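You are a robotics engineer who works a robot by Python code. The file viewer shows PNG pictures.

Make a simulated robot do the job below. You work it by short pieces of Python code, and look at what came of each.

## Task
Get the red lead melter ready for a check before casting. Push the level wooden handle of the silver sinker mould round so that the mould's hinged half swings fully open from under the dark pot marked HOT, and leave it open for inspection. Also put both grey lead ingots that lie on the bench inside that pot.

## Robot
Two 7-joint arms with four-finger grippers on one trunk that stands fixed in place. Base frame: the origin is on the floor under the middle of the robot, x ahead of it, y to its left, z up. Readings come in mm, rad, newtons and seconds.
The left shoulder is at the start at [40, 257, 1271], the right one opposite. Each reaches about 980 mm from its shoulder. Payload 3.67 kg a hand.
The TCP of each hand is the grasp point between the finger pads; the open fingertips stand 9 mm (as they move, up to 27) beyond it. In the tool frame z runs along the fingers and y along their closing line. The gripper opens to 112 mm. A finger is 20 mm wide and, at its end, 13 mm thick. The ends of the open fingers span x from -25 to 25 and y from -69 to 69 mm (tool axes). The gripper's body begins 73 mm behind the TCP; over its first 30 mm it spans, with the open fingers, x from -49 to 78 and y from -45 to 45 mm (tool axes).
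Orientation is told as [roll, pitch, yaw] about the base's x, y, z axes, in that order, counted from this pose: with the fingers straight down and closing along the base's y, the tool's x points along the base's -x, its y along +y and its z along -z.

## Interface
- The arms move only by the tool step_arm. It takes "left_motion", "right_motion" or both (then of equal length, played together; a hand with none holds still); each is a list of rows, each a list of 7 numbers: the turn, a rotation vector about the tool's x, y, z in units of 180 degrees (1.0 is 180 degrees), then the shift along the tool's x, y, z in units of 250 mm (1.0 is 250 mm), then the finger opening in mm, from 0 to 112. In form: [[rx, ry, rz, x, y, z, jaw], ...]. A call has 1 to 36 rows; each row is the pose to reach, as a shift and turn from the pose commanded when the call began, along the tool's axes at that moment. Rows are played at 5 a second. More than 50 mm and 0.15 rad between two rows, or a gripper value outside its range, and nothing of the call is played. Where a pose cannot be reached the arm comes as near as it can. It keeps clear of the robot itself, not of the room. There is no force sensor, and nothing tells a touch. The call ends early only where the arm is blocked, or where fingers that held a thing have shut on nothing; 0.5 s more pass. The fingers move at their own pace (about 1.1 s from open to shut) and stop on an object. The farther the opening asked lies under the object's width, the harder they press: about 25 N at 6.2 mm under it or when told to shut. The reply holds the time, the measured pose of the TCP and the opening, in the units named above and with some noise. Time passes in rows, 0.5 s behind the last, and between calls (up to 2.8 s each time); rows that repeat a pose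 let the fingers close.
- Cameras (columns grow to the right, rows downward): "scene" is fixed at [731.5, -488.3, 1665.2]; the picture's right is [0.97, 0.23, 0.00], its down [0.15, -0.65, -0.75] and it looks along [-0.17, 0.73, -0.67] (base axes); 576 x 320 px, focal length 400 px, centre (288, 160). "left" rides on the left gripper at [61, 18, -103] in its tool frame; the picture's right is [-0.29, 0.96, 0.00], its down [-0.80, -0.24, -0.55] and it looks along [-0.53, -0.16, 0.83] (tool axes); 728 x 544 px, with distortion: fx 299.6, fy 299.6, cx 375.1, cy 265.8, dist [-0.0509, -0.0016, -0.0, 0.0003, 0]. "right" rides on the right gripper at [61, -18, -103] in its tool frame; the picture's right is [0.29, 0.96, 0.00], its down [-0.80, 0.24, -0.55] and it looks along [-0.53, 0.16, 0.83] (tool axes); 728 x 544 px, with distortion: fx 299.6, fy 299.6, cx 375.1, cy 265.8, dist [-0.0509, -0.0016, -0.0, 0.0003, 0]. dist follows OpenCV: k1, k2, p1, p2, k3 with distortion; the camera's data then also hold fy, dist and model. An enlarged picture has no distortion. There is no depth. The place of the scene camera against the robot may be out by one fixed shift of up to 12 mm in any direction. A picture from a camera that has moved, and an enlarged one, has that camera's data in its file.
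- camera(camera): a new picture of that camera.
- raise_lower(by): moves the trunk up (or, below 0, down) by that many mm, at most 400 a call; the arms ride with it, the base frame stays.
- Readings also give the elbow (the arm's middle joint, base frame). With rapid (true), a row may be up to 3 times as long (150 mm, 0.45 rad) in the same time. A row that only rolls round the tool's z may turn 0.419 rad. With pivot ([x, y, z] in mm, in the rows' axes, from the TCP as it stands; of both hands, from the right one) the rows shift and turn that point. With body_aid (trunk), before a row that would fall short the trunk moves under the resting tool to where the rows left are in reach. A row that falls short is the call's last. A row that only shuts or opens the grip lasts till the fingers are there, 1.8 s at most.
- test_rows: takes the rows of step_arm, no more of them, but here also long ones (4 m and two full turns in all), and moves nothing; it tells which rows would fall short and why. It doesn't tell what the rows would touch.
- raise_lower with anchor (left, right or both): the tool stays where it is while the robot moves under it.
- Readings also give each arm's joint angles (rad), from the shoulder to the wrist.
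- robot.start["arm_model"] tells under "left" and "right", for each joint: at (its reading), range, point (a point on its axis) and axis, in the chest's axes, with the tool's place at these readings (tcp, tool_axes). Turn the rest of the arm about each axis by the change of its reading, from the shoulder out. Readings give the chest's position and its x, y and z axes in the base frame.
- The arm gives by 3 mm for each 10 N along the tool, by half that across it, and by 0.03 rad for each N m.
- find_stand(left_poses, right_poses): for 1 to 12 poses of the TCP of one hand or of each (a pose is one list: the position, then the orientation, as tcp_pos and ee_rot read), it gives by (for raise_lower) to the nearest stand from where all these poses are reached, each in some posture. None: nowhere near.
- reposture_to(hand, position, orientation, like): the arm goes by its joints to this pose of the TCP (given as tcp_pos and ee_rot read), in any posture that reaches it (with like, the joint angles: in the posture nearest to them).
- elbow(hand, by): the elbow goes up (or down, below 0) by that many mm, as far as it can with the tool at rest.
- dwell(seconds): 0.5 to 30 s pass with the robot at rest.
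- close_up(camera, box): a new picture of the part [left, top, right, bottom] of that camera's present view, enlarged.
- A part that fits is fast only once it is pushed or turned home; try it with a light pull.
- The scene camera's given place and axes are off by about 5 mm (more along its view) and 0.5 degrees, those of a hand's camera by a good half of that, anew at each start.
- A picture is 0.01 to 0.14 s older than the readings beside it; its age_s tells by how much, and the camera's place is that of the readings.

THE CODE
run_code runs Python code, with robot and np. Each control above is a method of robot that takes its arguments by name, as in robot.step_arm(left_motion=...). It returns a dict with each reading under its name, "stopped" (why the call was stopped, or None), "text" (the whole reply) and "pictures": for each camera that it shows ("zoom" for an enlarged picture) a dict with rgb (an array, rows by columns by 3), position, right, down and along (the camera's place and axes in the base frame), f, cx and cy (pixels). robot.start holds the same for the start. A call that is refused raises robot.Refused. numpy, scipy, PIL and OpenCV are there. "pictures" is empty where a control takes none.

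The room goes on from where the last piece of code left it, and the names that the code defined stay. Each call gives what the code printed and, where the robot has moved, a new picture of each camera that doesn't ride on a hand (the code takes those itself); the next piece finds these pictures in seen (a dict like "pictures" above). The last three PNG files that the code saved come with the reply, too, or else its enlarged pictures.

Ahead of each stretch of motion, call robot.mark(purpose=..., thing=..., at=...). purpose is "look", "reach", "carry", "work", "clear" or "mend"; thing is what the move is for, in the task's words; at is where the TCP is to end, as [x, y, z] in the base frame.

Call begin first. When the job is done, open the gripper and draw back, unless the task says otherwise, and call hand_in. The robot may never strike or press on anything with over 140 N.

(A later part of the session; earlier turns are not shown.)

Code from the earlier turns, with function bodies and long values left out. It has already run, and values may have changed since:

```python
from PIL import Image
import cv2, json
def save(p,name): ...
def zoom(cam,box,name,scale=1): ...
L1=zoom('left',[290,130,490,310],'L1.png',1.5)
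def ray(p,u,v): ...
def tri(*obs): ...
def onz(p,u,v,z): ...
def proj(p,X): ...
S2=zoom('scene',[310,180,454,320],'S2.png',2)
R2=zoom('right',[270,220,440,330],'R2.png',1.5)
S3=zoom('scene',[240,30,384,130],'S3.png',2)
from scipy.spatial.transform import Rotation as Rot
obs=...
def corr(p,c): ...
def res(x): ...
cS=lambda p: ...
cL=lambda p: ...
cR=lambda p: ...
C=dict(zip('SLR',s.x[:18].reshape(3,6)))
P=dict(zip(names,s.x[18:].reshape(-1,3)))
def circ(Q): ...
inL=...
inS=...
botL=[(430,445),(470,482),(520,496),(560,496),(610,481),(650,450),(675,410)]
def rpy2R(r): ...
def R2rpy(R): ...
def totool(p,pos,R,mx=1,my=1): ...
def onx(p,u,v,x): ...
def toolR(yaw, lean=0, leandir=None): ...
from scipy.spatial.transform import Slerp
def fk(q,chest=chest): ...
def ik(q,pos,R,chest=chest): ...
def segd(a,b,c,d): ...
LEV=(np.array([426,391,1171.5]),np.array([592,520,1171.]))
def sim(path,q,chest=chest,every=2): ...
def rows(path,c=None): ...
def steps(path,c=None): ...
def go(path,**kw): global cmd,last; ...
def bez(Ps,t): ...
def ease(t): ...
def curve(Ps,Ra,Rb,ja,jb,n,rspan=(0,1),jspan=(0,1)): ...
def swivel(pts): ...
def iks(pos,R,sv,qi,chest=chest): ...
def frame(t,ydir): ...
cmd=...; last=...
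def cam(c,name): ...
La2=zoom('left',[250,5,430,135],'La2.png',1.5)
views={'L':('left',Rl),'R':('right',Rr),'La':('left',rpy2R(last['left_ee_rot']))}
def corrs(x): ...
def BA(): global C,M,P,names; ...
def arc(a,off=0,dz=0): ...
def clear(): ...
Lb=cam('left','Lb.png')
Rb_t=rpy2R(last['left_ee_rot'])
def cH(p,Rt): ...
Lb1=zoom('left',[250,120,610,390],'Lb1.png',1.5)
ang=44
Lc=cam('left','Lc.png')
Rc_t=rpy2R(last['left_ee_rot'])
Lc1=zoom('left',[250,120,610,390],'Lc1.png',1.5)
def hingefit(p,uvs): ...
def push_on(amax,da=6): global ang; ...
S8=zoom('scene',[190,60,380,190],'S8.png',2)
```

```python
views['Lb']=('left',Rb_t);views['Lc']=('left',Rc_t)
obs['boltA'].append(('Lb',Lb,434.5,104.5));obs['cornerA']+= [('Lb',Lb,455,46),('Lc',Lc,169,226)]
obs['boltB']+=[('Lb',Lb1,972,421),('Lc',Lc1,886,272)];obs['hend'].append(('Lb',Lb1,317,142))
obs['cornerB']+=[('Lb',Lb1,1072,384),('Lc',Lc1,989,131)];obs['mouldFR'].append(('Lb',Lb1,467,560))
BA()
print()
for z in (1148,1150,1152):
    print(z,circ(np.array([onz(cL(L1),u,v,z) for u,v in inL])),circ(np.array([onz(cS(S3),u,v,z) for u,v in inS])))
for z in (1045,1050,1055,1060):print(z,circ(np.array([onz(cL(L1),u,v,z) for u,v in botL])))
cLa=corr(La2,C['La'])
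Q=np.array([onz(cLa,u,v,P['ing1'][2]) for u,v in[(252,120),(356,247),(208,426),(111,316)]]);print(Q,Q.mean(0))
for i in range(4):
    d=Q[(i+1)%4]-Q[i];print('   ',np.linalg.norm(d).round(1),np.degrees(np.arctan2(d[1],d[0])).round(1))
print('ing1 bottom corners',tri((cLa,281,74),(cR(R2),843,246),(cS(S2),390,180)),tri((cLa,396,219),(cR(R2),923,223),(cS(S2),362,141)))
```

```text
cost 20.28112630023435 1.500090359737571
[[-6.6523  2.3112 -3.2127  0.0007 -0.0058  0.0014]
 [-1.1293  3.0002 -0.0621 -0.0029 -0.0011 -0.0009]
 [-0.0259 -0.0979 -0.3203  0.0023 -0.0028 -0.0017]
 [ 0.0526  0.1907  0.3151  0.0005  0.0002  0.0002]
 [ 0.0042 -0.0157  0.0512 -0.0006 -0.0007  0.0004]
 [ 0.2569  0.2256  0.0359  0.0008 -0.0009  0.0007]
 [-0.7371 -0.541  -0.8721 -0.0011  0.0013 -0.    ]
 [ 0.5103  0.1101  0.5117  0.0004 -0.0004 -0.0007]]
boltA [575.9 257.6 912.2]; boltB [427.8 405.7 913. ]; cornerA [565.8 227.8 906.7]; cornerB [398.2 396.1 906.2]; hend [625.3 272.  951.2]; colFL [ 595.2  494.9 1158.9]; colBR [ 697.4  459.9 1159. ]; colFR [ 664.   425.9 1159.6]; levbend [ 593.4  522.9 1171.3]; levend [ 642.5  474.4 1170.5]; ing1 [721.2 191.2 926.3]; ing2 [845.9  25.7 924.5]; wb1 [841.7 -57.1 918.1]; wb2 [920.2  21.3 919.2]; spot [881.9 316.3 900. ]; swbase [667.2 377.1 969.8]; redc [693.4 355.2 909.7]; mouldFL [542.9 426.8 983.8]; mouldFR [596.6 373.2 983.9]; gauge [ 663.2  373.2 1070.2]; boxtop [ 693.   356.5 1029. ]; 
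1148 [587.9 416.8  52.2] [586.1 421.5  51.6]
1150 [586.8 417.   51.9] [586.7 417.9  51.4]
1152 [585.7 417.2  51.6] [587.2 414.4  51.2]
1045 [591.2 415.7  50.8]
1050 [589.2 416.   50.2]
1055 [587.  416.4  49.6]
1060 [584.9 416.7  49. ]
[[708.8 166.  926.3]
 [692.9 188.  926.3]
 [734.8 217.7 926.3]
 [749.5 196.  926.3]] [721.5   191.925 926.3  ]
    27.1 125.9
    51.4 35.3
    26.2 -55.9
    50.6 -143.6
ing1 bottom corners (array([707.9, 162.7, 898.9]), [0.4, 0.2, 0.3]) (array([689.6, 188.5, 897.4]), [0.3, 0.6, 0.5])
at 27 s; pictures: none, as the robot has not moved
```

```python
LEV=(np.array([427.5,394,1171.5]),np.array([593.4,523,1171.]))
POT=np.array([586.7,417.,1150.5])
def simsv(path,sv,every=2,ch=None):
    q=np.array(last['left_joint angles']);ch=np.array(last['chest position']) if ch is None else ch
    for i,(p,R,j) in enumerate(path):
        q,e=iks(p,R,sv,q,ch);pts=fk(q,ch)[2]
        if i%every==0 or i==len(path)-1:
            print(i,p.round(),round(j),'q',q.round(2),'lever up %.0f fore %.0f hand %.0f'%(segd(pts[1],pts[3],*LEV),segd(pts[3],pts[5],*LEV),segd(pts[5],p,*LEV)),'pot axis hand %.0f fore %.0f'%(segd(pts[5],p,POT,POT-[0,0,100]),segd(pts[3],pts[5],POT,POT-[0,0,100])),'ERR %.3f'%e if e>.01 else '')
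g1=np.array([721.3,191.5,933.5]);Rg1=toolR(35.3)
out=[arc(96,5,0),arc(95,2,10),arc(95,1,28),arc(95,0,50)]
p0,R0_,_=out[-1]
def curve2(Ps,Ra,Rb,ja,jb,n,v0=0,v1=0,rspan=(0,1),jspan=(0,1)):
    ts=np.linspace(0,1,400);Q=np.array([bez(Ps,t) for t in ts]);L=np.r_[0,np.cumsum(np.linalg.norm(np.diff(Q,axis=0),axis=1))]
    sl=Slerp([0,1],Rot.from_matrix([Ra,Rb]));o=[]
    for i in range(1,n+1):
        u=i/n;s=ease(u)*L[-1]+n*v0*(u**3-2*u*u+u)+n*v1*(u**3-u*u)
        o.append((bez(Ps,np.interp(s,L,ts)),sl(ease((u-rspan[0])/(rspan[1]-rspan[0]))).as_matrix(),ja+(jb-ja)*float(np.clip((u-jspan[0])/(jspan[1]-jspan[0]),0,1))))
    return o
tr=curve2([p0,p0-R0_[:,2]*50,[430,230,1050],[700,191,1100],g1+[0,0,110],g1+[0,0,45]],R0_,Rg1,40,56,17,v0=22,rspan=(0.05,.9),jspan=(.2,.7))
path=out+tr;print(steps(path));simsv(path,10,1)
print(robot.test_rows(left_motion=rows(path+[(g1,Rg1,56.)]))['text'])
```

```text
(np.float64(36.9), 0.073)
0 [397. 399. 959.] 40 q [ 0.64  1.51 -1.32  2.3   0.54 -1.15  1.18] lever up 415 fore 122 hand 115 pot axis hand 211 fore 279 
1 [395. 390. 967.] 40 q [ 1.    1.5  -1.67  2.33  0.56 -1.19  1.22] lever up 413 fore 127 hand 116 pot axis hand 211 fore 283 
2 [389. 385. 983.] 40 q [ 1.35  1.52 -2.    2.37  0.58 -1.21  1.23] lever up 418 fore 135 hand 117 pot axis hand 212 fore 292 
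3 [ 381.  378. 1003.] 40 q [ 1.95  1.54 -2.57  2.43  0.61 -1.24  1.23] lever up 423 fore 148 hand 117 pot axis hand 215 fore 304 
4 [ 381.  363. 1021.] 40 q [ 2.    1.51 -2.57  2.47  0.65 -1.29  1.25] lever up 420 fore 160 hand 116 pot axis hand 215 fore 313 
5 [ 394.  341. 1032.] 40 q [ 1.91  1.41 -2.43  2.46  0.73 -1.31  1.32] lever up 405 fore 167 hand 115 pot axis hand 208 fore 311 
6 [ 414.  320. 1040.] 40 q [ 1.79  1.31 -2.25  2.41  0.82 -1.34  1.37] lever up 385 fore 166 hand 117 pot axis hand 198 fore 303 
7 [ 440.  299. 1047.] 41 q [ 1.72  1.21 -2.13  2.33  0.92 -1.36  1.4 ] lever up 363 fore 163 hand 125 pot axis hand 188 fore 292 
8 [ 469.  280. 1052.] 43 q [ 1.68  1.12 -2.04  2.24  1.02 -1.37  1.42] lever up 340 fore 160 hand 140 pot axis hand 181 fore 279 
9 [ 501.  262. 1057.] 45 q [ 1.65  1.03 -1.97  2.12  1.11 -1.37  1.42] lever up 317 fore 159 hand 162 pot axis hand 177 fore 264 
10 [ 534.  246. 1059.] 47 q [ 1.63  0.94 -1.92  1.99  1.2  -1.36  1.41] lever up 295 fore 161 hand 188 pot axis hand 179 fore 251 
11 [ 568.  232. 1061.] 49 q [ 1.61  0.86 -1.88  1.85  1.29 -1.35  1.39] lever up 273 fore 165 hand 217 pot axis hand 186 fore 240 
12 [ 601.  220. 1060.] 51 q [ 1.6   0.78 -1.85  1.7   1.37 -1.34  1.37] lever up 253 fore 169 hand 247 pot axis hand 197 fore 230 
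13 [ 634.  210. 1057.] 52 q [ 1.57  0.69 -1.83  1.54  1.44 -1.34  1.33] lever up 234 fore 172 hand 274 pot axis hand 212 fore 223 
14 [ 664.  202. 1051.] 54 q [ 1.55  0.61 -1.81  1.38  1.5  -1.33  1.29] lever up 216 fore 172 hand 299 pot axis hand 228 fore 216 
15 [ 690.  196. 1041.] 56 q [ 1.52  0.53 -1.8   1.21  1.55 -1.32  1.24] lever up 200 fore 170 hand 319 pot axis hand 244 fore 210 
16 [ 709.  193. 1025.] 56 q [ 1.48  0.46 -1.79  1.07  1.59 -1.31  1.2 ] lever up 186 fore 164 hand 332 pot axis hand 255 fore 203 
17 [ 718.  192. 1007.] 56 q [ 1.45  0.41 -1.78  0.96  1.62 -1.29  1.16] lever up 176 fore 157 hand 338 pot axis hand 261 fore 196 
18 [721. 192. 992.] 56 q [ 1.42  0.38 -1.78  0.91  1.63 -1.28  1.15] lever up 169 fore 151 hand 340 pot axis hand 262 fore 190 
19 [721. 191. 982.] 56 q [ 1.41  0.37 -1.78  0.89  1.62 -1.26  1.14] lever up 165 fore 147 hand 340 pot axis hand 263 fore 187 
20 [721. 192. 978.] 56 q [ 1.4   0.37 -1.78  0.88  1.62 -1.26  1.14] lever up 163 fore 146 hand 340 pot axis hand 263 fore 186 
every row is in reach
at 27 s; pictures: scene
```

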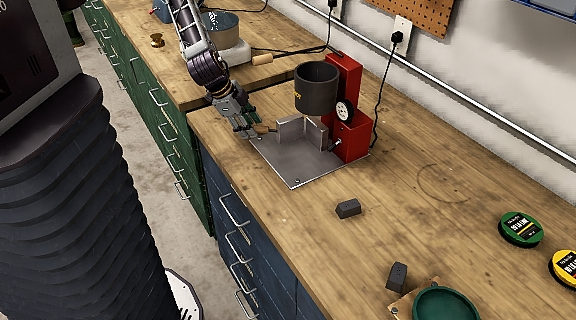

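```python
out=[arc(96,5,0),arc(95,2,12),arc(95,1,36),arc(95,0,55)]
p0,R0_,_=out[-1]
robot.mark(purpose='clear',thing='wooden handle of the sinker mould',at=[float(x) for x in p0.round()])
go(out);clear()
if not last['stopped'] and np.linalg.norm(np.array(last['left_tcp_pos'])-p0)<4:
    path=curve2([p0,p0-R0_[:,2]*40,[430,230,1040],[700,191,1090],g1+[0,0,110],g1],R0_,Rg1,40,56,20,v0=6,rspan=(0.05,.85),jspan=(.2,.7));print(steps(path))
    robot.mark(purpose='reach',thing='first grey lead ingot',at=[float(x) for x in g1.round()])
    go(path);clear()
Lf=cam('left','Lf.png');Rf_t=rpy2R(last['left_ee_rot'])
Sc=zoom('scene',[240,105,336,158],'Sc.png',2)
Sd=zoom('scene',[300,170,396,223],'Sd.png',2)
```

```text
t 28.7 stopped None tcp [379.6, 374.6, 1007.1] err [ 0.4 -2.  -0.2] rot err [-0.001  0.001 -0.001] jaw 40.4 elbow [72.4, 610.8, 1366.3] chest z 1382.3
   q [ 1.484  1.557 -2.077  2.456  0.611 -1.272  1.218] swivel 8 lever: upper 426 fore 158 hand 121
(np.float64(35.3), 0.066)
t 33.6 stopped None tcp [720.9, 192.8, 932.9] err [-0.4  1.3 -0.6] rot err [-0.002  0.005  0.002] jaw 54.4 elbow [368.7, 346.9, 1292.5] chest z 1381.9
   q [ 1.318  0.342 -1.728  0.822  1.555 -1.23   1.119] swivel 7 lever: upper 142 fore 125 hand 340
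Sc.png (640, 1152, 3) {'position': array([ 731.5, -488.3, 1665.2]), 'right': array([0.9726, 0.2325, 0.    ]), 'down': array([ 0.1549, -0.6481, -0.7457]), 'along': array([-0.1734,  0.7252, -0.6663]), 'f': 4796.0, 'cx': 576.0, 'cy': 662.0, 'age_s': 0.084}
Sd.png (640, 1152, 3) {'position': array([ 731.5, -488.3, 1665.2]), 'right': array([0.9726, 0.2325, 0.    ]), 'down': array([ 0.1549, -0.6481, -0.7457]), 'along': array([-0.1734,  0.7252, -0.6663]), 'f': 4796.0, 'cx': -144.0, 'cy': -118.0, 'age_s': 0.084}
at 34 s; pictures: scene, Lf.png, Sc.png, Sd.png
```

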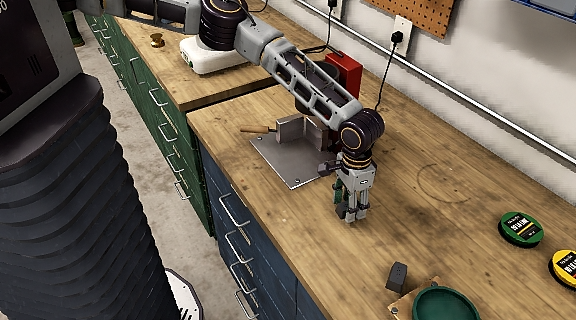

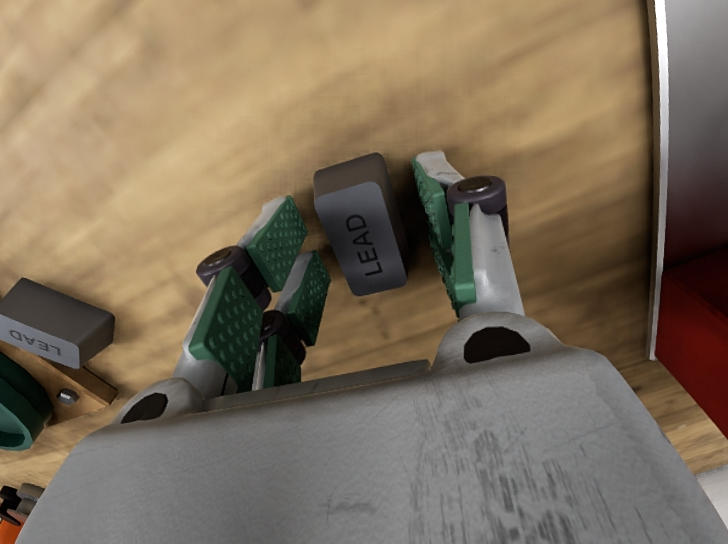

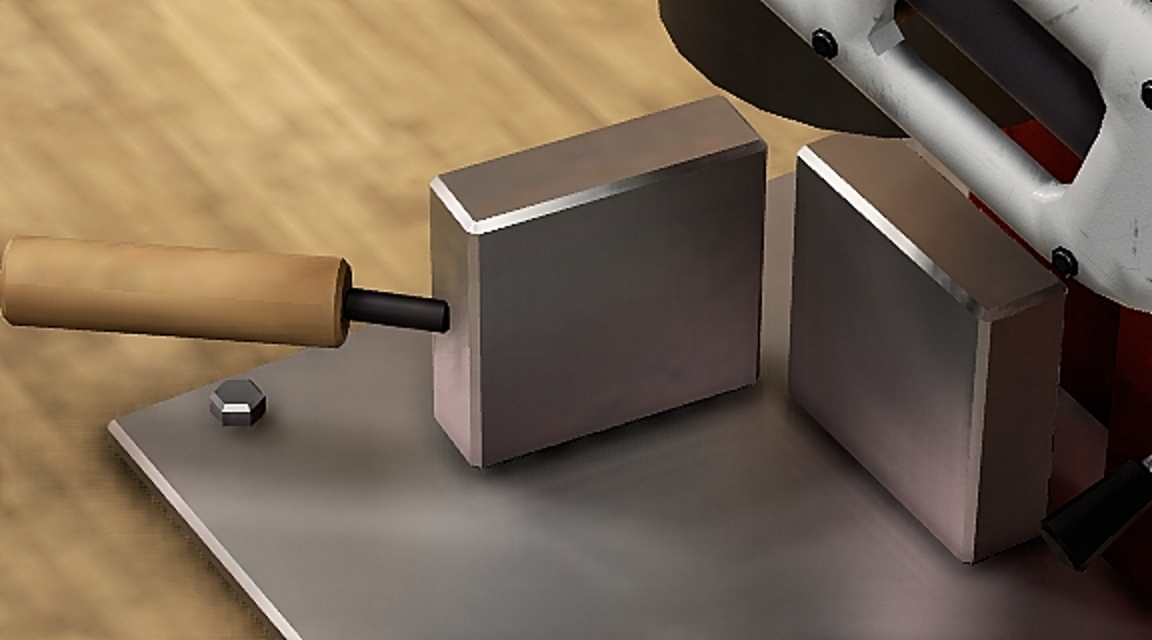

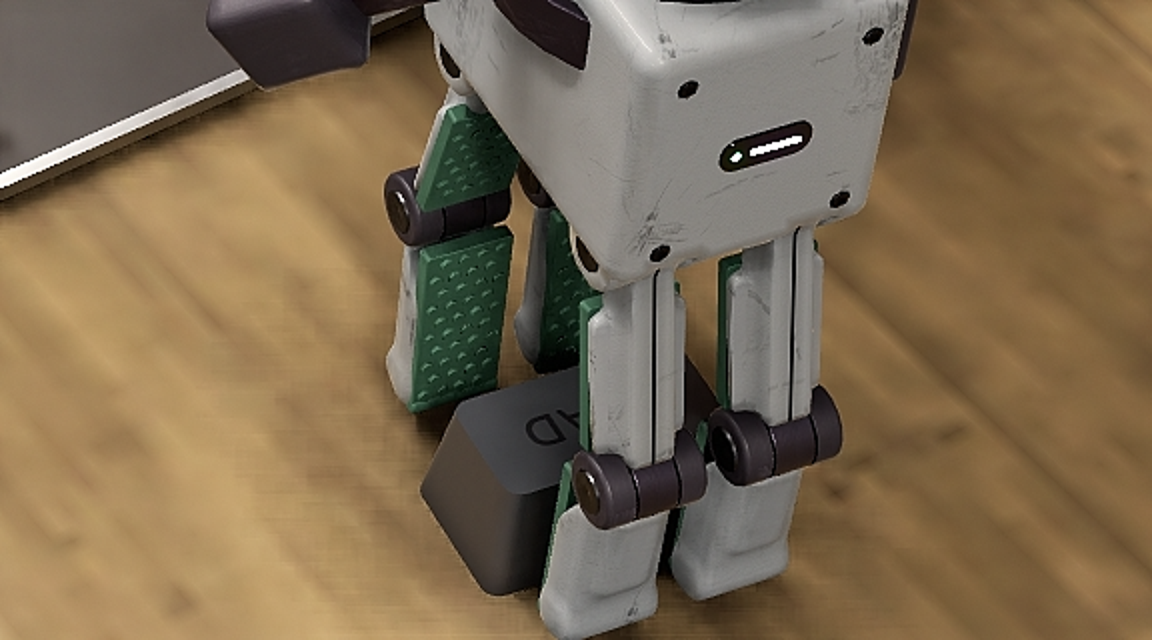

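```python
Lf1=zoom('left',[0,260,160,420],'Lf1.png',1.5)
Lf2=zoom('left',[260,130,480,310],'Lf2.png',1.5)
go([(g1,Rg1,18.)])
if 24<last['left_grip_width']<33:
    top=np.array([POT[0],POT[1],1203.]);Rp=toolR(37)
    path=curve2([g1,g1+[0,0,200],[690,215,1290],[POT[0]+10,POT[1]-25,1275],top],Rg1,Rp,18,18,20);print(steps(path))
    for p_,_,_ in path[6:]:print(p_.round(),round(np.linalg.norm((p_-POT)[:2])),end=';')
    robot.mark(purpose='carry',thing='first grey lead ingot',at=[float(POT[0]),float(POT[1]),1088.])
    go(path);clear()
Lg=cam('left','Lg.png');Rg_t=rpy2R(last['left_ee_rot']);pg=np.array(last['left_tcp_pos'])
Lg1=zoom('left',[220,80,520,330],'Lg1.png',1.5)
Se=zoom('scene',[260,20,380,100],'Se.png',2)
```

```text
Lf1.png (814, 1092, 3) {'position': array([ 661. ,  170.9, 1037.8]), 'right': array([-0.3202,  0.9473,  0.001 ]), 'down': array([0.7909, 0.2666, 0.5508]), 'along': array([ 0.5216,  0.1772, -0.8346]), 'f': 1319.5500000000002, 'cx': 1990.0500000000002, 'cy': 28.5, 'age_s': 0.033}
Lf2.png (814, 1092, 3) {'position': array([ 661. ,  170.9, 1037.8]), 'right': array([-0.3202,  0.9473,  0.001 ]), 'down': array([0.7909, 0.2666, 0.5508]), 'along': array([ 0.5216,  0.1772, -0.8346]), 'f': 1332.0, 'cx': 569.55, 'cy': 615.5999999999999, 'age_s': 0.033}
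t 34.4 stopped None tcp [721.5, 191.7, 933.4] err [ 0.2  0.2 -0.1] rot err [-0.005  0.005  0.002] jaw 32.0 elbow [370.6, 342.6, 1293.8] chest z 1381.9
(np.float64(37.8), 0.002)
[ 714.  200. 1076.] 251;[ 708.  207. 1110.] 243;[ 701.  217. 1145.] 230;[ 691.  232. 1178.] 212;[ 678.  252. 1207.] 188;[ 662.  278. 1230.] 158;[ 645.  306. 1243.] 126;[ 629.  335. 1248.] 93;[ 615.  361. 1246.] 63;[ 603.  383. 1238.] 37;[ 595.  400. 1227.] 19;[ 589.  411. 1215.] 7;[ 587.  416. 1206.] 1;[ 587.  417. 1203.] 0;t 39.5 stopped None tcp [585.2, 417.3, 1204.2] err [-1.5  0.3  1.2] rot err [-0.003  0.003 -0.001] jaw 32.0 elbow [208.1, 566.6, 1406.2] chest z 1381.9
   q [ 1.724  1.161 -1.655  1.628  1.635 -1.62   1.11 ] swivel 1 lever: upper 358 fore 252 hand 86
Lg1.png (814, 1092, 3) {'position': array([ 524.9,  395.4, 1307.6]), 'right': array([-0.343 ,  0.9394, -0.0027]), 'down': array([0.7824, 0.2873, 0.5524]), 'along': array([ 0.5197,  0.1874, -0.8336]), 'f': 944.4000000000001, 'cx': 563.4000000000001, 'cy': 607.95, 'age_s': 0.021}
Se.png (640, 1152, 3) {'position': array([ 731.5, -488.3, 1665.2]), 'right': array([0.9726, 0.2325, 0.    ]), 'down': array([ 0.1549, -0.6481, -0.7457]), 'along': array([-0.1734,  0.7252, -0.6663]), 'f': 3197.4, 'cx': 320.0, 'cy': 1120.0, 'age_s': 0.072}
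at 39 s; pictures: scene, Lg.png, Lg1.png, Se.png
```

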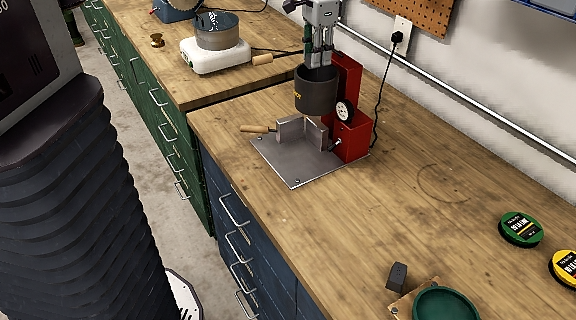

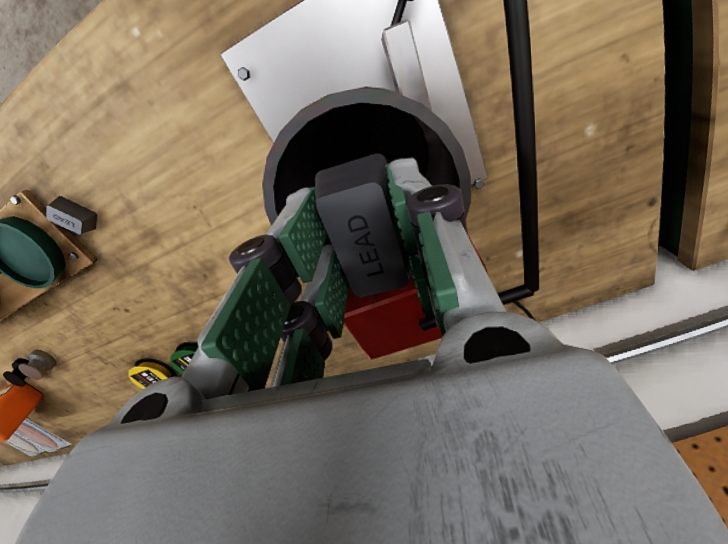

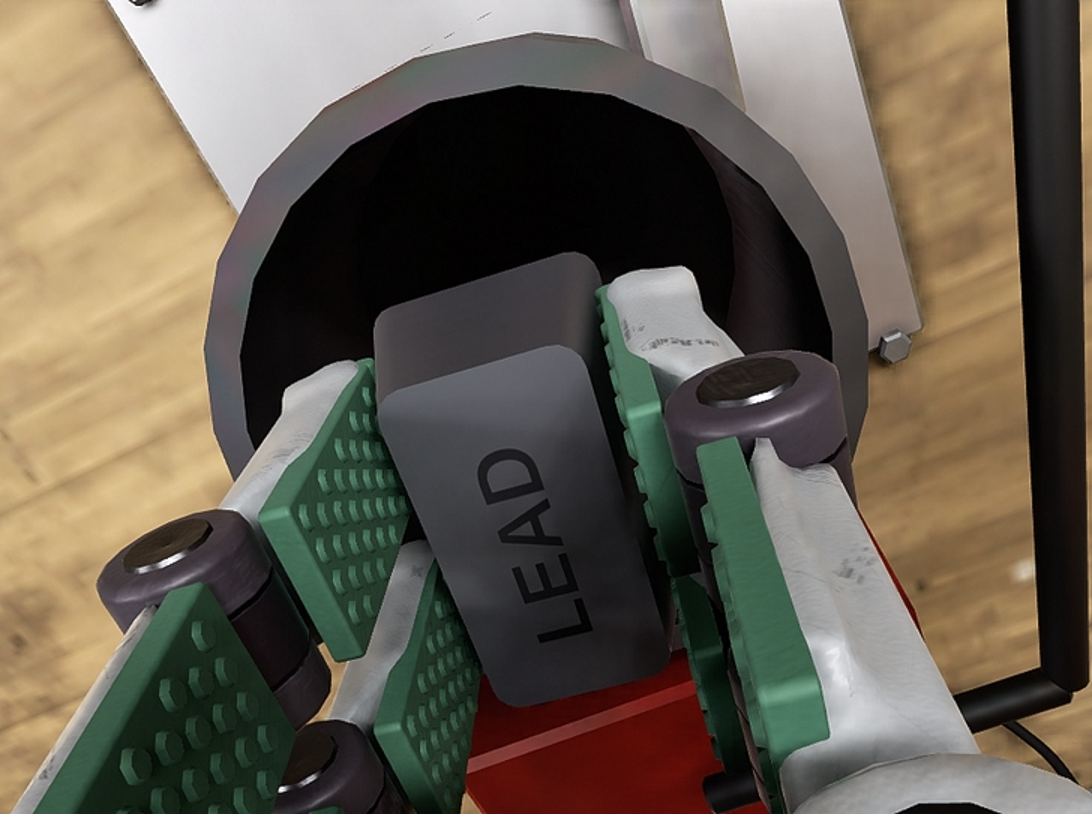

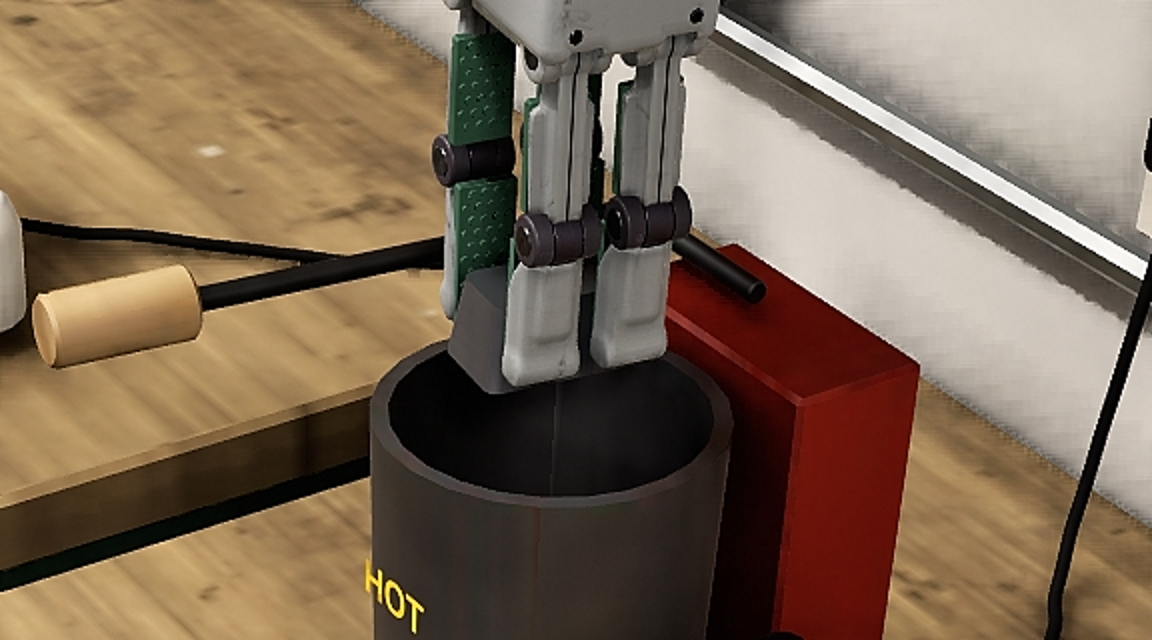

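```python
G=cH(Lg1,Rg_t)
rim=[(256,440),(241,360),(251,281),(291,208),(354,144),(434,102),(521,85),(610,94),(690,127),(756,181),(806,250),(833,326)]
for z in(1148,1150.5,1153):print(z,circ(np.array([onz(G,u,v,z) for u,v in rim])))
T=totool(G,pg,Rg_t)
print('knuckles in tool',onx(T,167,543,25),onx(T,748,380,25))
for n,uv in dict(boltA=(244,73.5),cornerA=(221.5,55),levbend=(531,291),colBR=(371,358),ing2=(63,218)).items():print(n,(proj(cH(Lg,Rg_t),P[n])-uv).round(1))
im=(255*(Lg1['rgb']/255.)**0.4).astype(np.uint8).copy()
for z,col in((1045,(255,0,0)),(1055,(0,255,0)),(1065,(0,128,255))):
    for a in np.radians(np.arange(0,360,10)):
        u,v=proj(G,[POT[0]+51.3*np.cos(a),POT[1]+51.3*np.sin(a),z]);cv2.circle(im,(int(u),int(v)),1,col,-1)
Image.fromarray(im).crop((230,40,870,420)).resize((1280,760)).save('ov.png')
im=(255*(L1['rgb']/255.)**0.5).astype(np.uint8).copy()
for z,col in((1045,(255,0,0)),(1055,(0,255,0)),(1065,(0,128,255))):
    for a in np.radians(np.arange(0,360,10)):
        u,v=proj(cL(L1),[POT[0]+51.3*np.cos(a),POT[1]+51.3*np.sin(a),z]);cv2.circle(im,(int(u),int(v)),1,col,-1)
Image.fromarray(im).crop((360,310,780,560)).resize((1260,750)).save('ov2.png')
save(Lf1,'Lf1.png')
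```

```text
1148 [586.4 416.8  52.2]
1150.5 [585.5 416.5  51.4]
1153 [584.5 416.2  50.6]
knuckles in tool [ 25.  -32.8 -16.1] [ 25.   29.4 -16.6]
boltA [-0.8  0.7]
cornerA [-1.2  0.3]
levbend [ 2.3 -0.3]
colBR [1.5 1.9]
ing2 [2.1 3. ]
at 39 s; pictures: ov.png, ov2.png, Lf1.png
```

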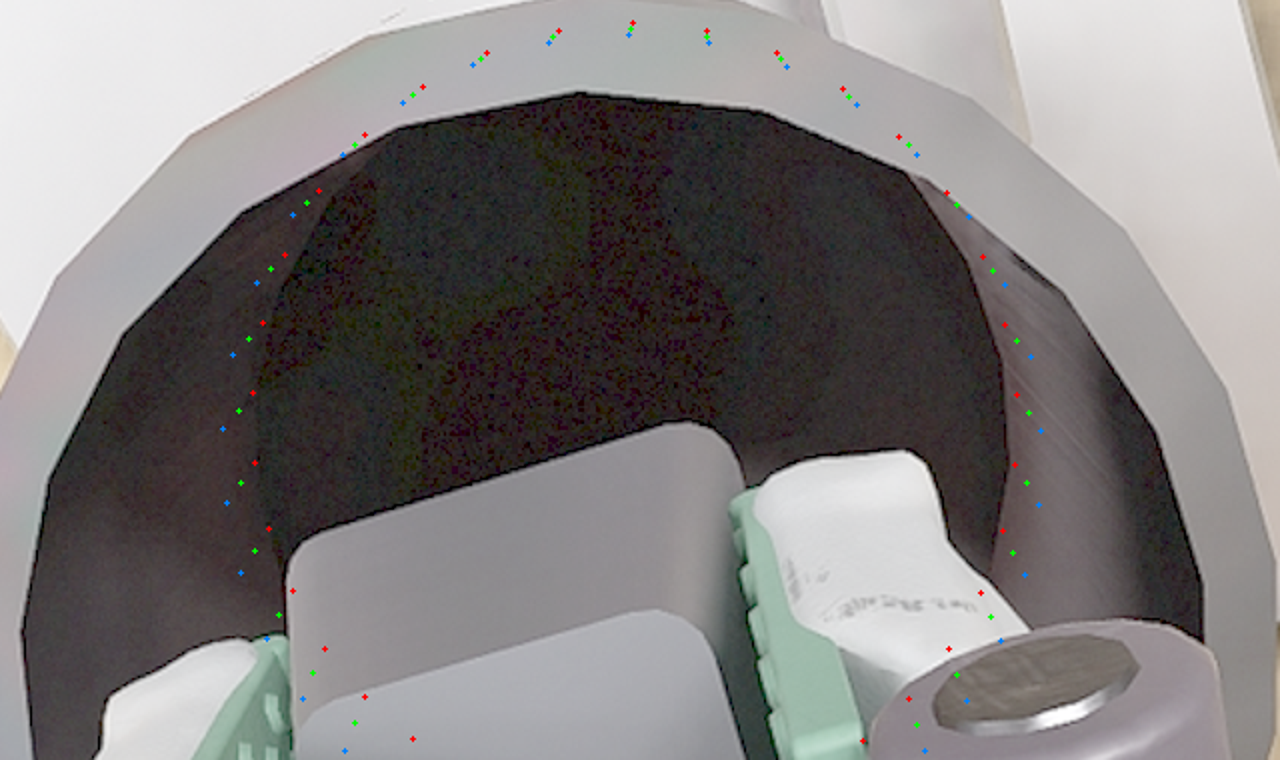

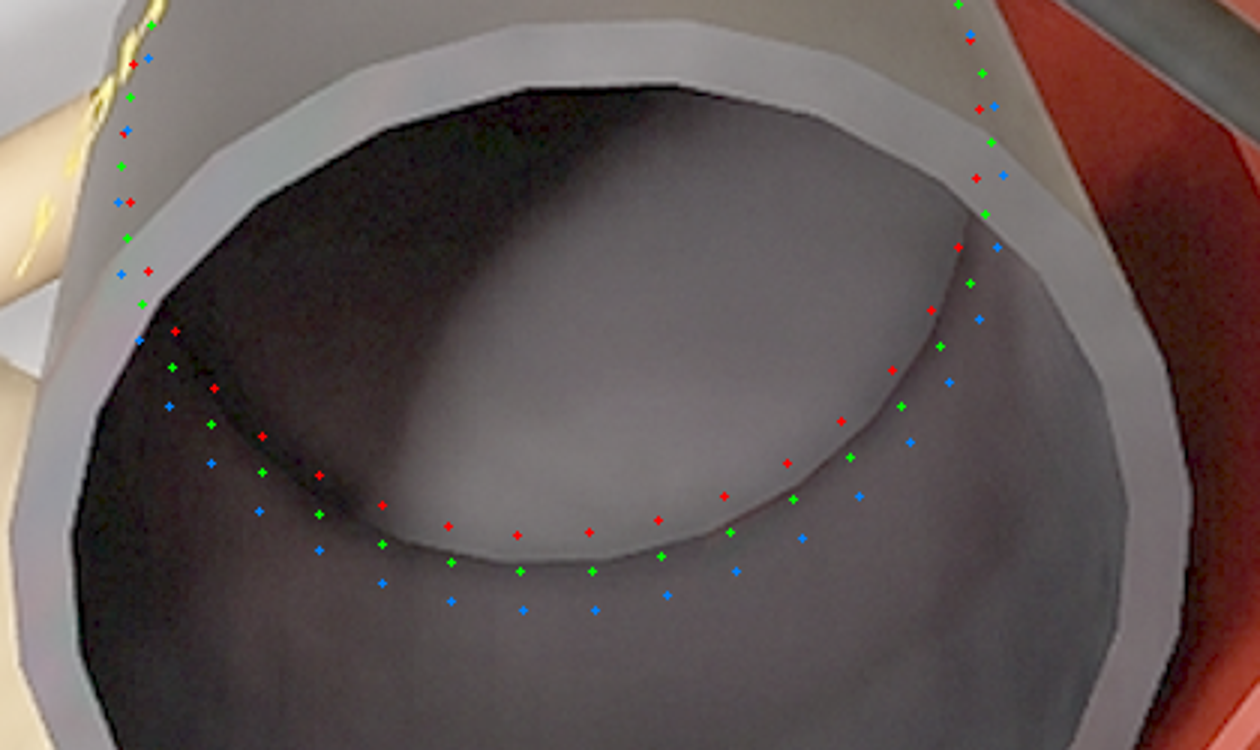

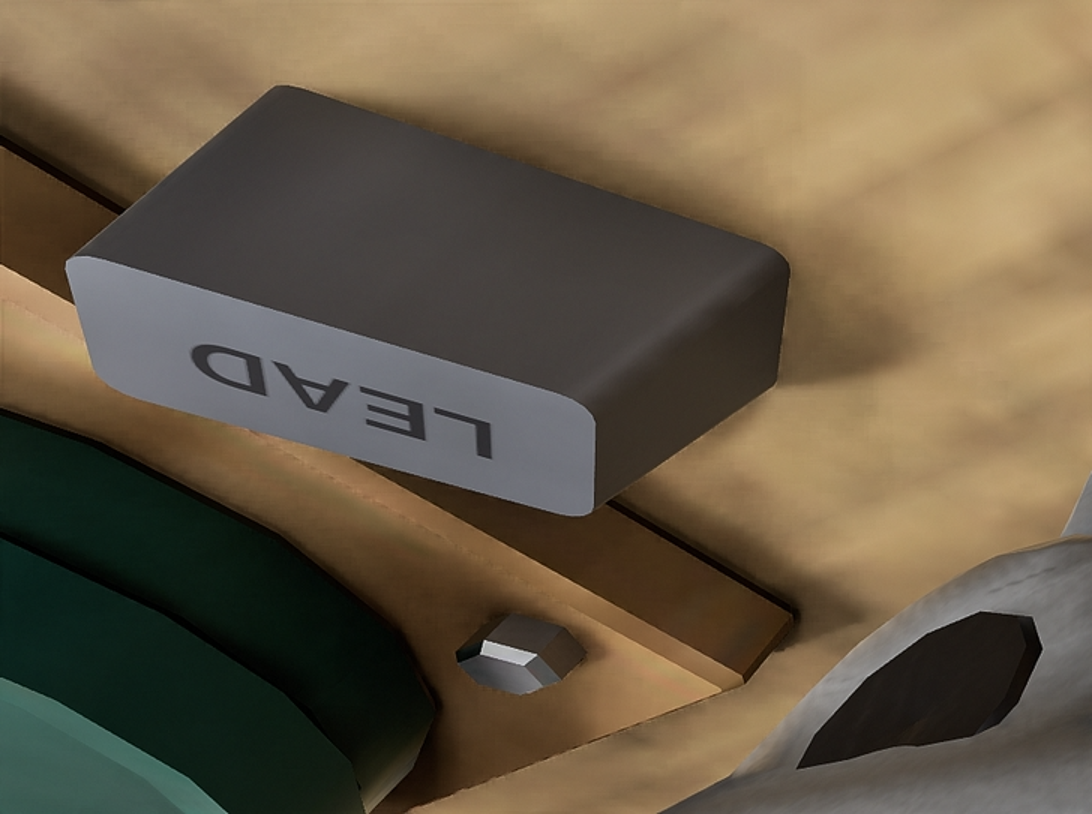

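```python
POT=np.array([586.2,417.4,1150.5])
bot=np.array([POT[0],POT[1],1089.5])
path=curve2([cmd[0],[POT[0],POT[1],1190],[POT[0],POT[1],1170],bot],Rp,Rp,18,18,10);print(steps(path))
go(path);clear()
if not last['stopped'] and np.linalg.norm(np.array(last['left_tcp_pos'])-bot)<6:
    robot.mark(purpose='clear',thing='first grey lead ingot',at=[float(POT[0]),float(POT[1]),1215.])
    go([(bot,Rp,36.5)])
Lh=cam('left','Lh.png')
Sf=zoom('scene',[260,20,380,100],'Sf.png',2)
```

```text
(np.float64(16.8), 0.0)
t 41.8 stopped None tcp [586.4, 416.7, 1090.1] err [ 0.2 -0.7  0.6] rot err [-0.003  0.003 -0.001] jaw 32.0 elbow [213.6, 564.5, 1376.3] chest z 1382.1
   q [ 1.569  1.148 -1.724  1.613  1.564 -1.412  1.108] swivel 6 lever: upper 339 fore 156 hand 78
t 42.7 stopped None tcp [586.2, 416.5, 1090.5] err [ 0.  -0.9  1. ] rot err [-0.005  0.002 -0.001] jaw 36.9 elbow [213.6, 564.5, 1376.3] chest z 1382.2
Sf.png (640, 1152, 3) {'position': array([ 731.5, -488.3, 1665.2]), 'right': array([0.9726, 0.2325, 0.    ]), 'down': array([ 0.1549, -0.6481, -0.7457]), 'along': array([-0.1734,  0.7252, -0.6663]), 'f': 3197.4, 'cx': 320.0, 'cy': 1120.0, 'age_s': 0.075}
at 43 s; pictures: scene, Lh.png, Sf.png
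```

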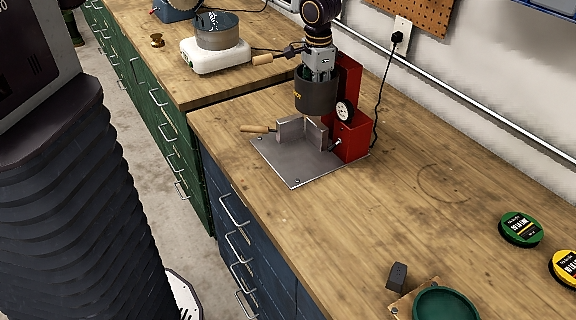

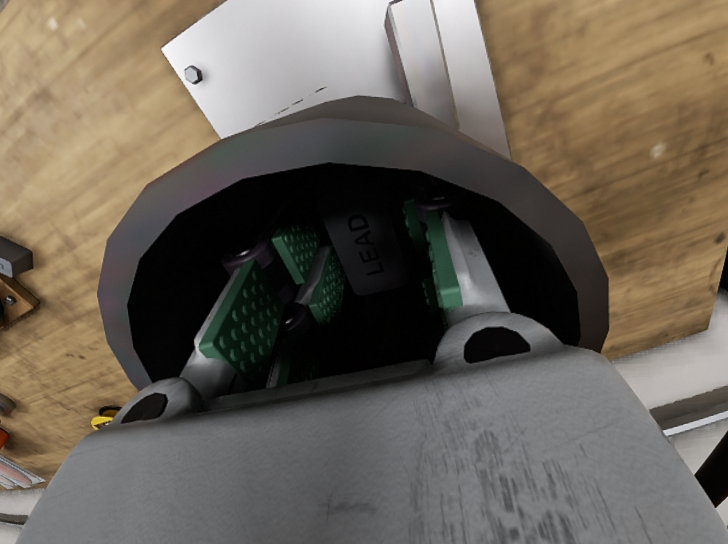

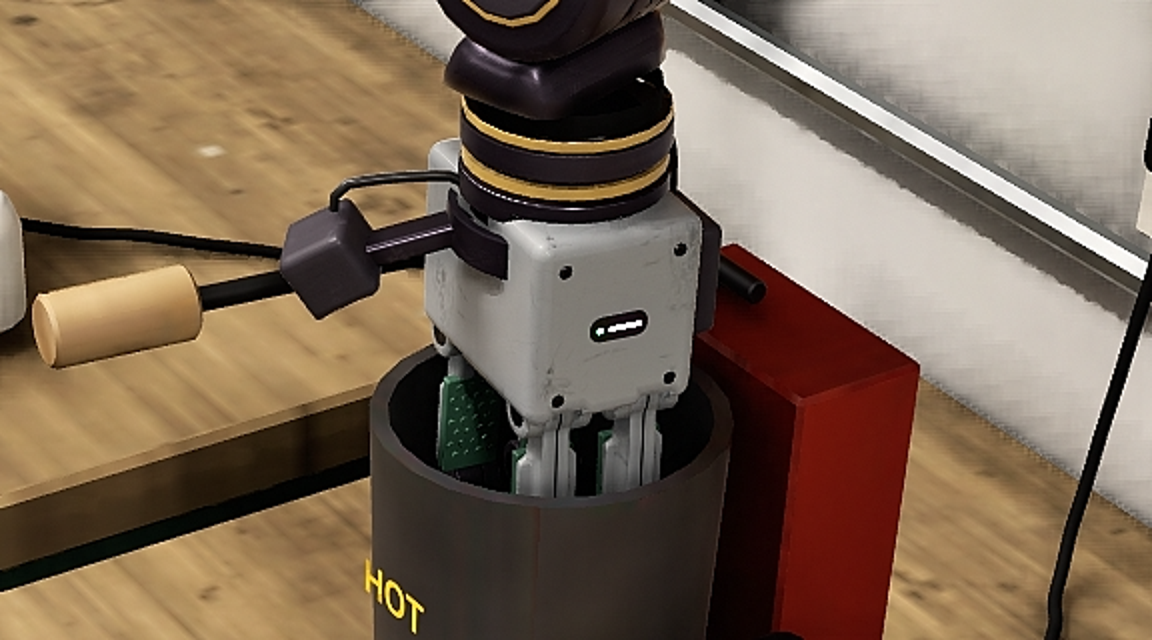

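```python
q=np.array(last['left_joint angles']);ch=np.array(last['chest position'])
print('fk err',fk(q,ch)[0]-last['left_tcp_pos'])
for q4 in(0.04,0.1,.2,.3,.4,.5,.6,.8):
    qq=q.copy();qq[3]=q4;pts=fk(qq,ch)[2];print(q4,np.linalg.norm(pts[5]-pts[1]).round(1),end='; ')
print(pts[1])
F=cH(Lf1,Rf_t)
Q=np.array([onz(F,u,v,925.8) for u,v in[(60,248),(596,400),(593,523),(101,387)]]);print(Q,Q.mean(0))
for i in range(4):
    d=Q[(i+1)%4]-Q[i];print('   ',np.linalg.norm(d).round(1),np.degrees(np.arctan2(d[1],d[0])).round(1))
print('wood corner',tri((F,742,684),(cR(R2),418,617)))
dS=[(735,580),(742,545),(775,512),(835,497),(900,510),(965,555),(1003,620)];dR=[(18,612),(35,562),(80,527),(150,513),(215,530),(270,570),(292,635),(275,678),(185,717),(75,688)]
for z in(930,940,950):print(z,circ(np.array([onz(cS(S2),u,v,z) for u,v in dS])),circ(np.array([onz(cR(R2),u,v,z) for u,v in dR])))
I2=np.array([845.9,25.7,912.])
for dz in(150,190,220):
  for beta in(15,17,19,21,23,25):
    R=toolR(78.5,beta,-11.5);p=I2-27*R[:,2]+[0,0,dz]
    r=robot.test_rows(left_motion=rows([(np.array([586,417,1220.]),Rp,36.5),(p+[-60,30,60],R,44.),(p,R,44.)]))
    print(dz,beta,r['text'][:170])
```

```text
fk err [-3.67477562 -1.09087342  3.50985037]
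0.04 752.1; 0.1 753.3; 0.2 753.7; 0.3 752.2; 0.4 748.9; 0.5 743.7; 0.6 736.7; 0.8 717.1; [  41.48497474  256.69552434 1383.16438108]
[[828.1   0.3 925.8]
 [837.6  51.8 925.8]
 [865.3  45.9 925.8]
 [854.1  -5.  925.8]] [846.275  23.25  925.8  ]
    52.4 79.5
    28.3 -12.0
    52.1 -102.4
    26.5 168.5
wood corner (array([924.3,  47.4, 915.4]), [0.0, 0.0])
930 [937.6 -50.   55.7] [944.2 -57.   56.1]
940 [934.7 -56.   54.9] [934.5 -56.1  55.2]
950 [931.7 -61.9  54.1] [924.9 -55.2  54.3]
150 15 left hand would fall short: row 3 (row 3: the arm is stretched; short by 30.0 mm and 0.0 rad; no clear posture reaches the last pose from here; it does with the tool turn
150 17 left hand would fall short: row 3 (row 3: the arm is stretched; short by 19.0 mm and 0.0 rad; no clear posture reaches the last pose from here; it does with the tool turn
150 19 left hand would fall short: row 3 (row 3: the arm is stretched; short by 9.0 mm and 0.0 rad; no clear posture reaches the last pose from here; it does with the tool turne
150 21 every row is in reach
150 23 every row is in reach
150 25 every row is in reach
190 15 left hand would fall short: row 3 (row 3: the arm is stretched; short by 27.0 mm and 0.0 rad; no clear posture reaches the last pose from here; it does with the tool turn
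190 17 left hand would fall short: row 3 (row 3: the arm is stretched; short by 16.0 mm and 0.0 rad; no clear posture reaches the last pose from here; it does with the tool turn
190 19 left hand would fall short: row 3 (row 3: the arm is stretched; short by 5.0 mm and 0.0 rad; no clear posture reaches the last pose from here; it does with the tool turne
190 21 every row is in reach
190 23 every row is in reach
190 25 every row is in reach
220 15 left hand would fall short: row 3 (row 3: the arm is stretched; short by 26.0 mm and 0.0 rad; no clear posture reaches the last pose from here; it does with the tool turn
220 17 left hand would fall short: row 3 (row 3: the arm is stretched; short by 15.0 mm and 0.0 rad; no clear posture reaches the last pose from here; it does with the tool turn
220 19 left hand would fall short: row 3 (row 3: the arm is stretched; short by 4.0 mm and 0.0 rad; no clear posture reaches the last pose from here; it does with the tool turne
220 21 every row is in reach
220 23 every row is in reach
220 25 every row is in reach
at 43 s; pictures: scene
```

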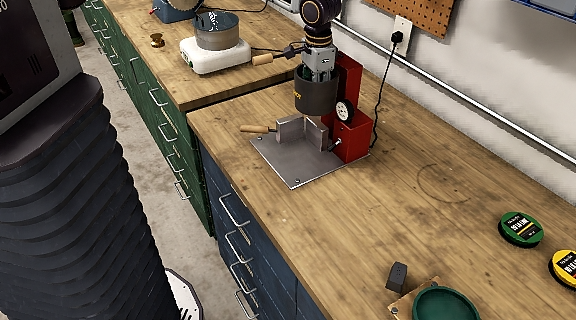

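```python
I2=np.array([846.1,24.6,914.3]);Rg2=toolR(78.5,22,-11.5);bdir=np.array([np.cos(np.radians(-11.5)),np.sin(np.radians(-11.5)),0])
g2=I2-27*Rg2[:,2];pre2=g2-10*bdir+[0,0,42]
up=np.array([POT[0],POT[1],1200.])
go(curve2([bot,up],Rp,Rp,36.5,36.5,7));clear()
Li=cam('left','Li.png');Ri_t=rpy2R(last['left_ee_rot']);Li1=zoom('left',[260,60,480,230],'Li1.png',1.5)
path=curve2([up,up+[15,-30,35],pre2+[-90,130,250],pre2+[0,0,180]],Rp,Rg2,36.5,46,18,rspan=(.15,1),jspan=(.45,.5));print(steps(path))
tr_=robot.test_rows(left_motion=rows(path));print(tr_['text'])
if 'every row' in tr_['text'] and not last['stopped']:
    robot.mark(purpose='reach',thing='second grey lead ingot',at=[float(x) for x in g2.round()])
    go(path);clear()
```

```text
t 44.4 stopped None tcp [585.8, 416.9, 1200.5] err [-0.4 -0.5  0.5] rot err [-0.005  0.002 -0.001] jaw 36.9 elbow [209.8, 563.6, 1404.2] chest z 1385.1
   q [ 1.695  1.162 -1.632  1.63   1.625 -1.618  1.112] swivel 0 lever: upper 358 fore 250 hand 85
Li1.png (814, 1092, 3) {'position': array([ 524.1,  395.5, 1304.8]), 'right': array([-0.3435,  0.9391, -0.0035]), 'down': array([0.7831, 0.2885, 0.551 ]), 'along': array([ 0.5184,  0.1866, -0.8345]), 'f': 1374.3000000000002, 'cx': 570.9000000000001, 'cy': 978.3000000000001, 'age_s': 0.042}
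(np.float64(38.9), 0.08)
every row is in reach
t 49.2 stopped None tcp [827.2, 30.9, 1160.9] err [ 0.8  2.3 -0.4] rot err [-0.001  0.001 -0.004] jaw 45.7 elbow [390.4, 249.6, 1384.2] chest z 1381.2
   q [ 1.581  0.077 -1.642  0.695  1.466 -1.18   2.018] swivel 4 lever: upper 258 fore 258 hand 505
at 49 s; pictures: scene, Li.png, Li1.png
```

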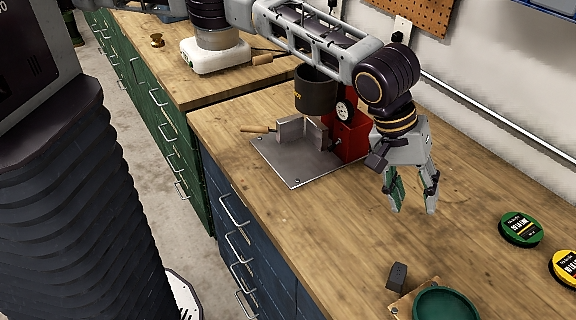

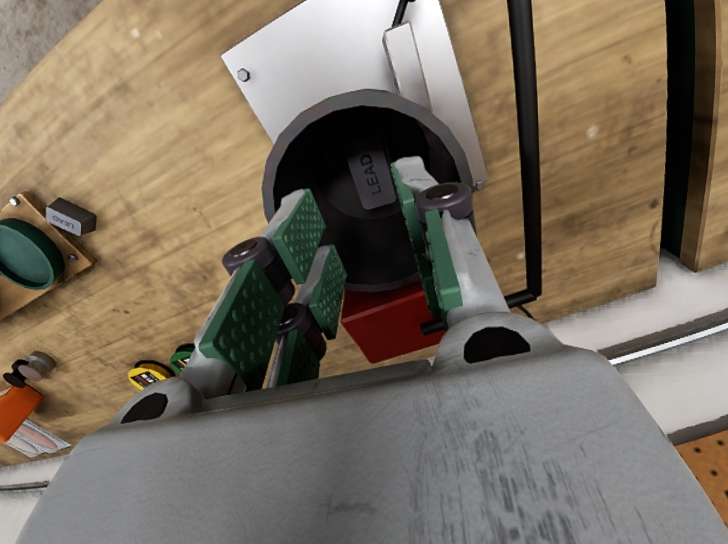

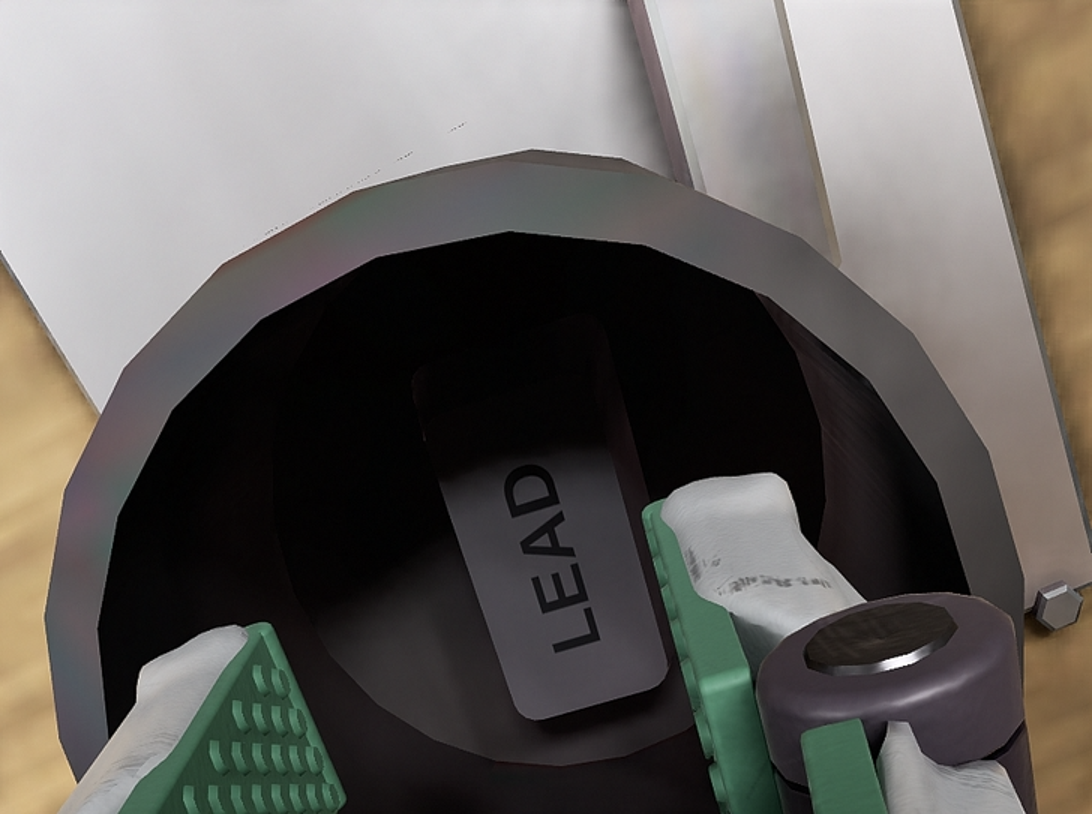

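```python
Lj=cam('left','Lj.png');Rj_t=rpy2R(last['left_ee_rot'])
c=proj(Lj,[846,25,920]);Lj1=zoom('left',[int(c[0]-65),max(0,int(c[1]-50)),int(c[0]+65),int(c[1]+50)],'Lj1.png',1.5)
last=robot.raise_lower(by=-180);print(last['text'])
cmd=[cmd[0]-[0,0,180],cmd[1],cmd[2]];print(cmd[0])
r=robot.camera(camera='left');Lk=r['pictures']['left'];save(Lk,'Lk.png');Rk_t=rpy2R(last['left_ee_rot']);pk=np.array(last['left_tcp_pos'])
Lk1=zoom('left',[210,90,520,320],'Lk1.png',1.5)
Sg=zoom('scene',[340,225,460,305],'Sg.png',2)
```

```text
Lj1.png (814, 1092, 3) {'position': array([ 759. ,  -18.7, 1251.1]), 'right': array([-0.811 ,  0.4619, -0.3592]), 'down': array([0.177 , 0.7787, 0.6019]), 'along': array([ 0.5577,  0.4245, -0.7133]), 'f': 2291.1000000000004, 'cx': 24.299999999999997, 'cy': 1558.8000000000002, 'age_s': 0.033}
time: 52.0
left_tcp_pos: [825.7, 30.4, 981.4]
left_ee_rot: [-0.383, 0.001, 1.366]
left_grip_width: 45.7
left_joint angles: [1.587, 0.073, -1.658, 0.688, 1.484, -1.173, 2.014]
left_elbow: [393.7, 248.5, 1207.3]
right_tcp_pos: [428.4, 11.5, 1353.4]
right_ee_rot: [0.001, 0.001, 0.0]
right_grip_width: 112.0
right_joint angles: [2.129, 0.298, -1.293, 1.48, -1.03, 2.011, -1.759]
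right_elbow: [326.9, -331.7, 1394.8]
trunk travel left (down, up): [-324.0, 190.0]
chest position: [5.8, -0.3, 1203.0]
chest axes: [[1.0, 0.0, -0.0051], [0.0, 1.0, 0.0], [0.0051, 0.0, 1.0]]
[826.38942406  28.610162   981.33396407]
Lk1.png (814, 1092, 3) {'position': array([ 757.1,  -17.5, 1071.4]), 'right': array([-0.8106,  0.4627, -0.3591]), 'down': array([0.1772, 0.7781, 0.6026]), 'along': array([ 0.5582,  0.4249, -0.7127]), 'f': 1018.8000000000001, 'cx': 582.9000000000001, 'cy': 623.4000000000001, 'age_s': 0.015}
Sg.png (640, 1152, 3) {'position': array([ 731.5, -488.3, 1665.2]), 'right': array([0.9726, 0.2325, 0.    ]), 'down': array([ 0.1549, -0.6481, -0.7457]), 'along': array([-0.1734,  0.7252, -0.6663]), 'f': 3197.4, 'cx': -320.0, 'cy': -520.0, 'age_s': 0.1}
at 52 s; pictures: scene, Lk.png, Lk1.png, Sg.png
```

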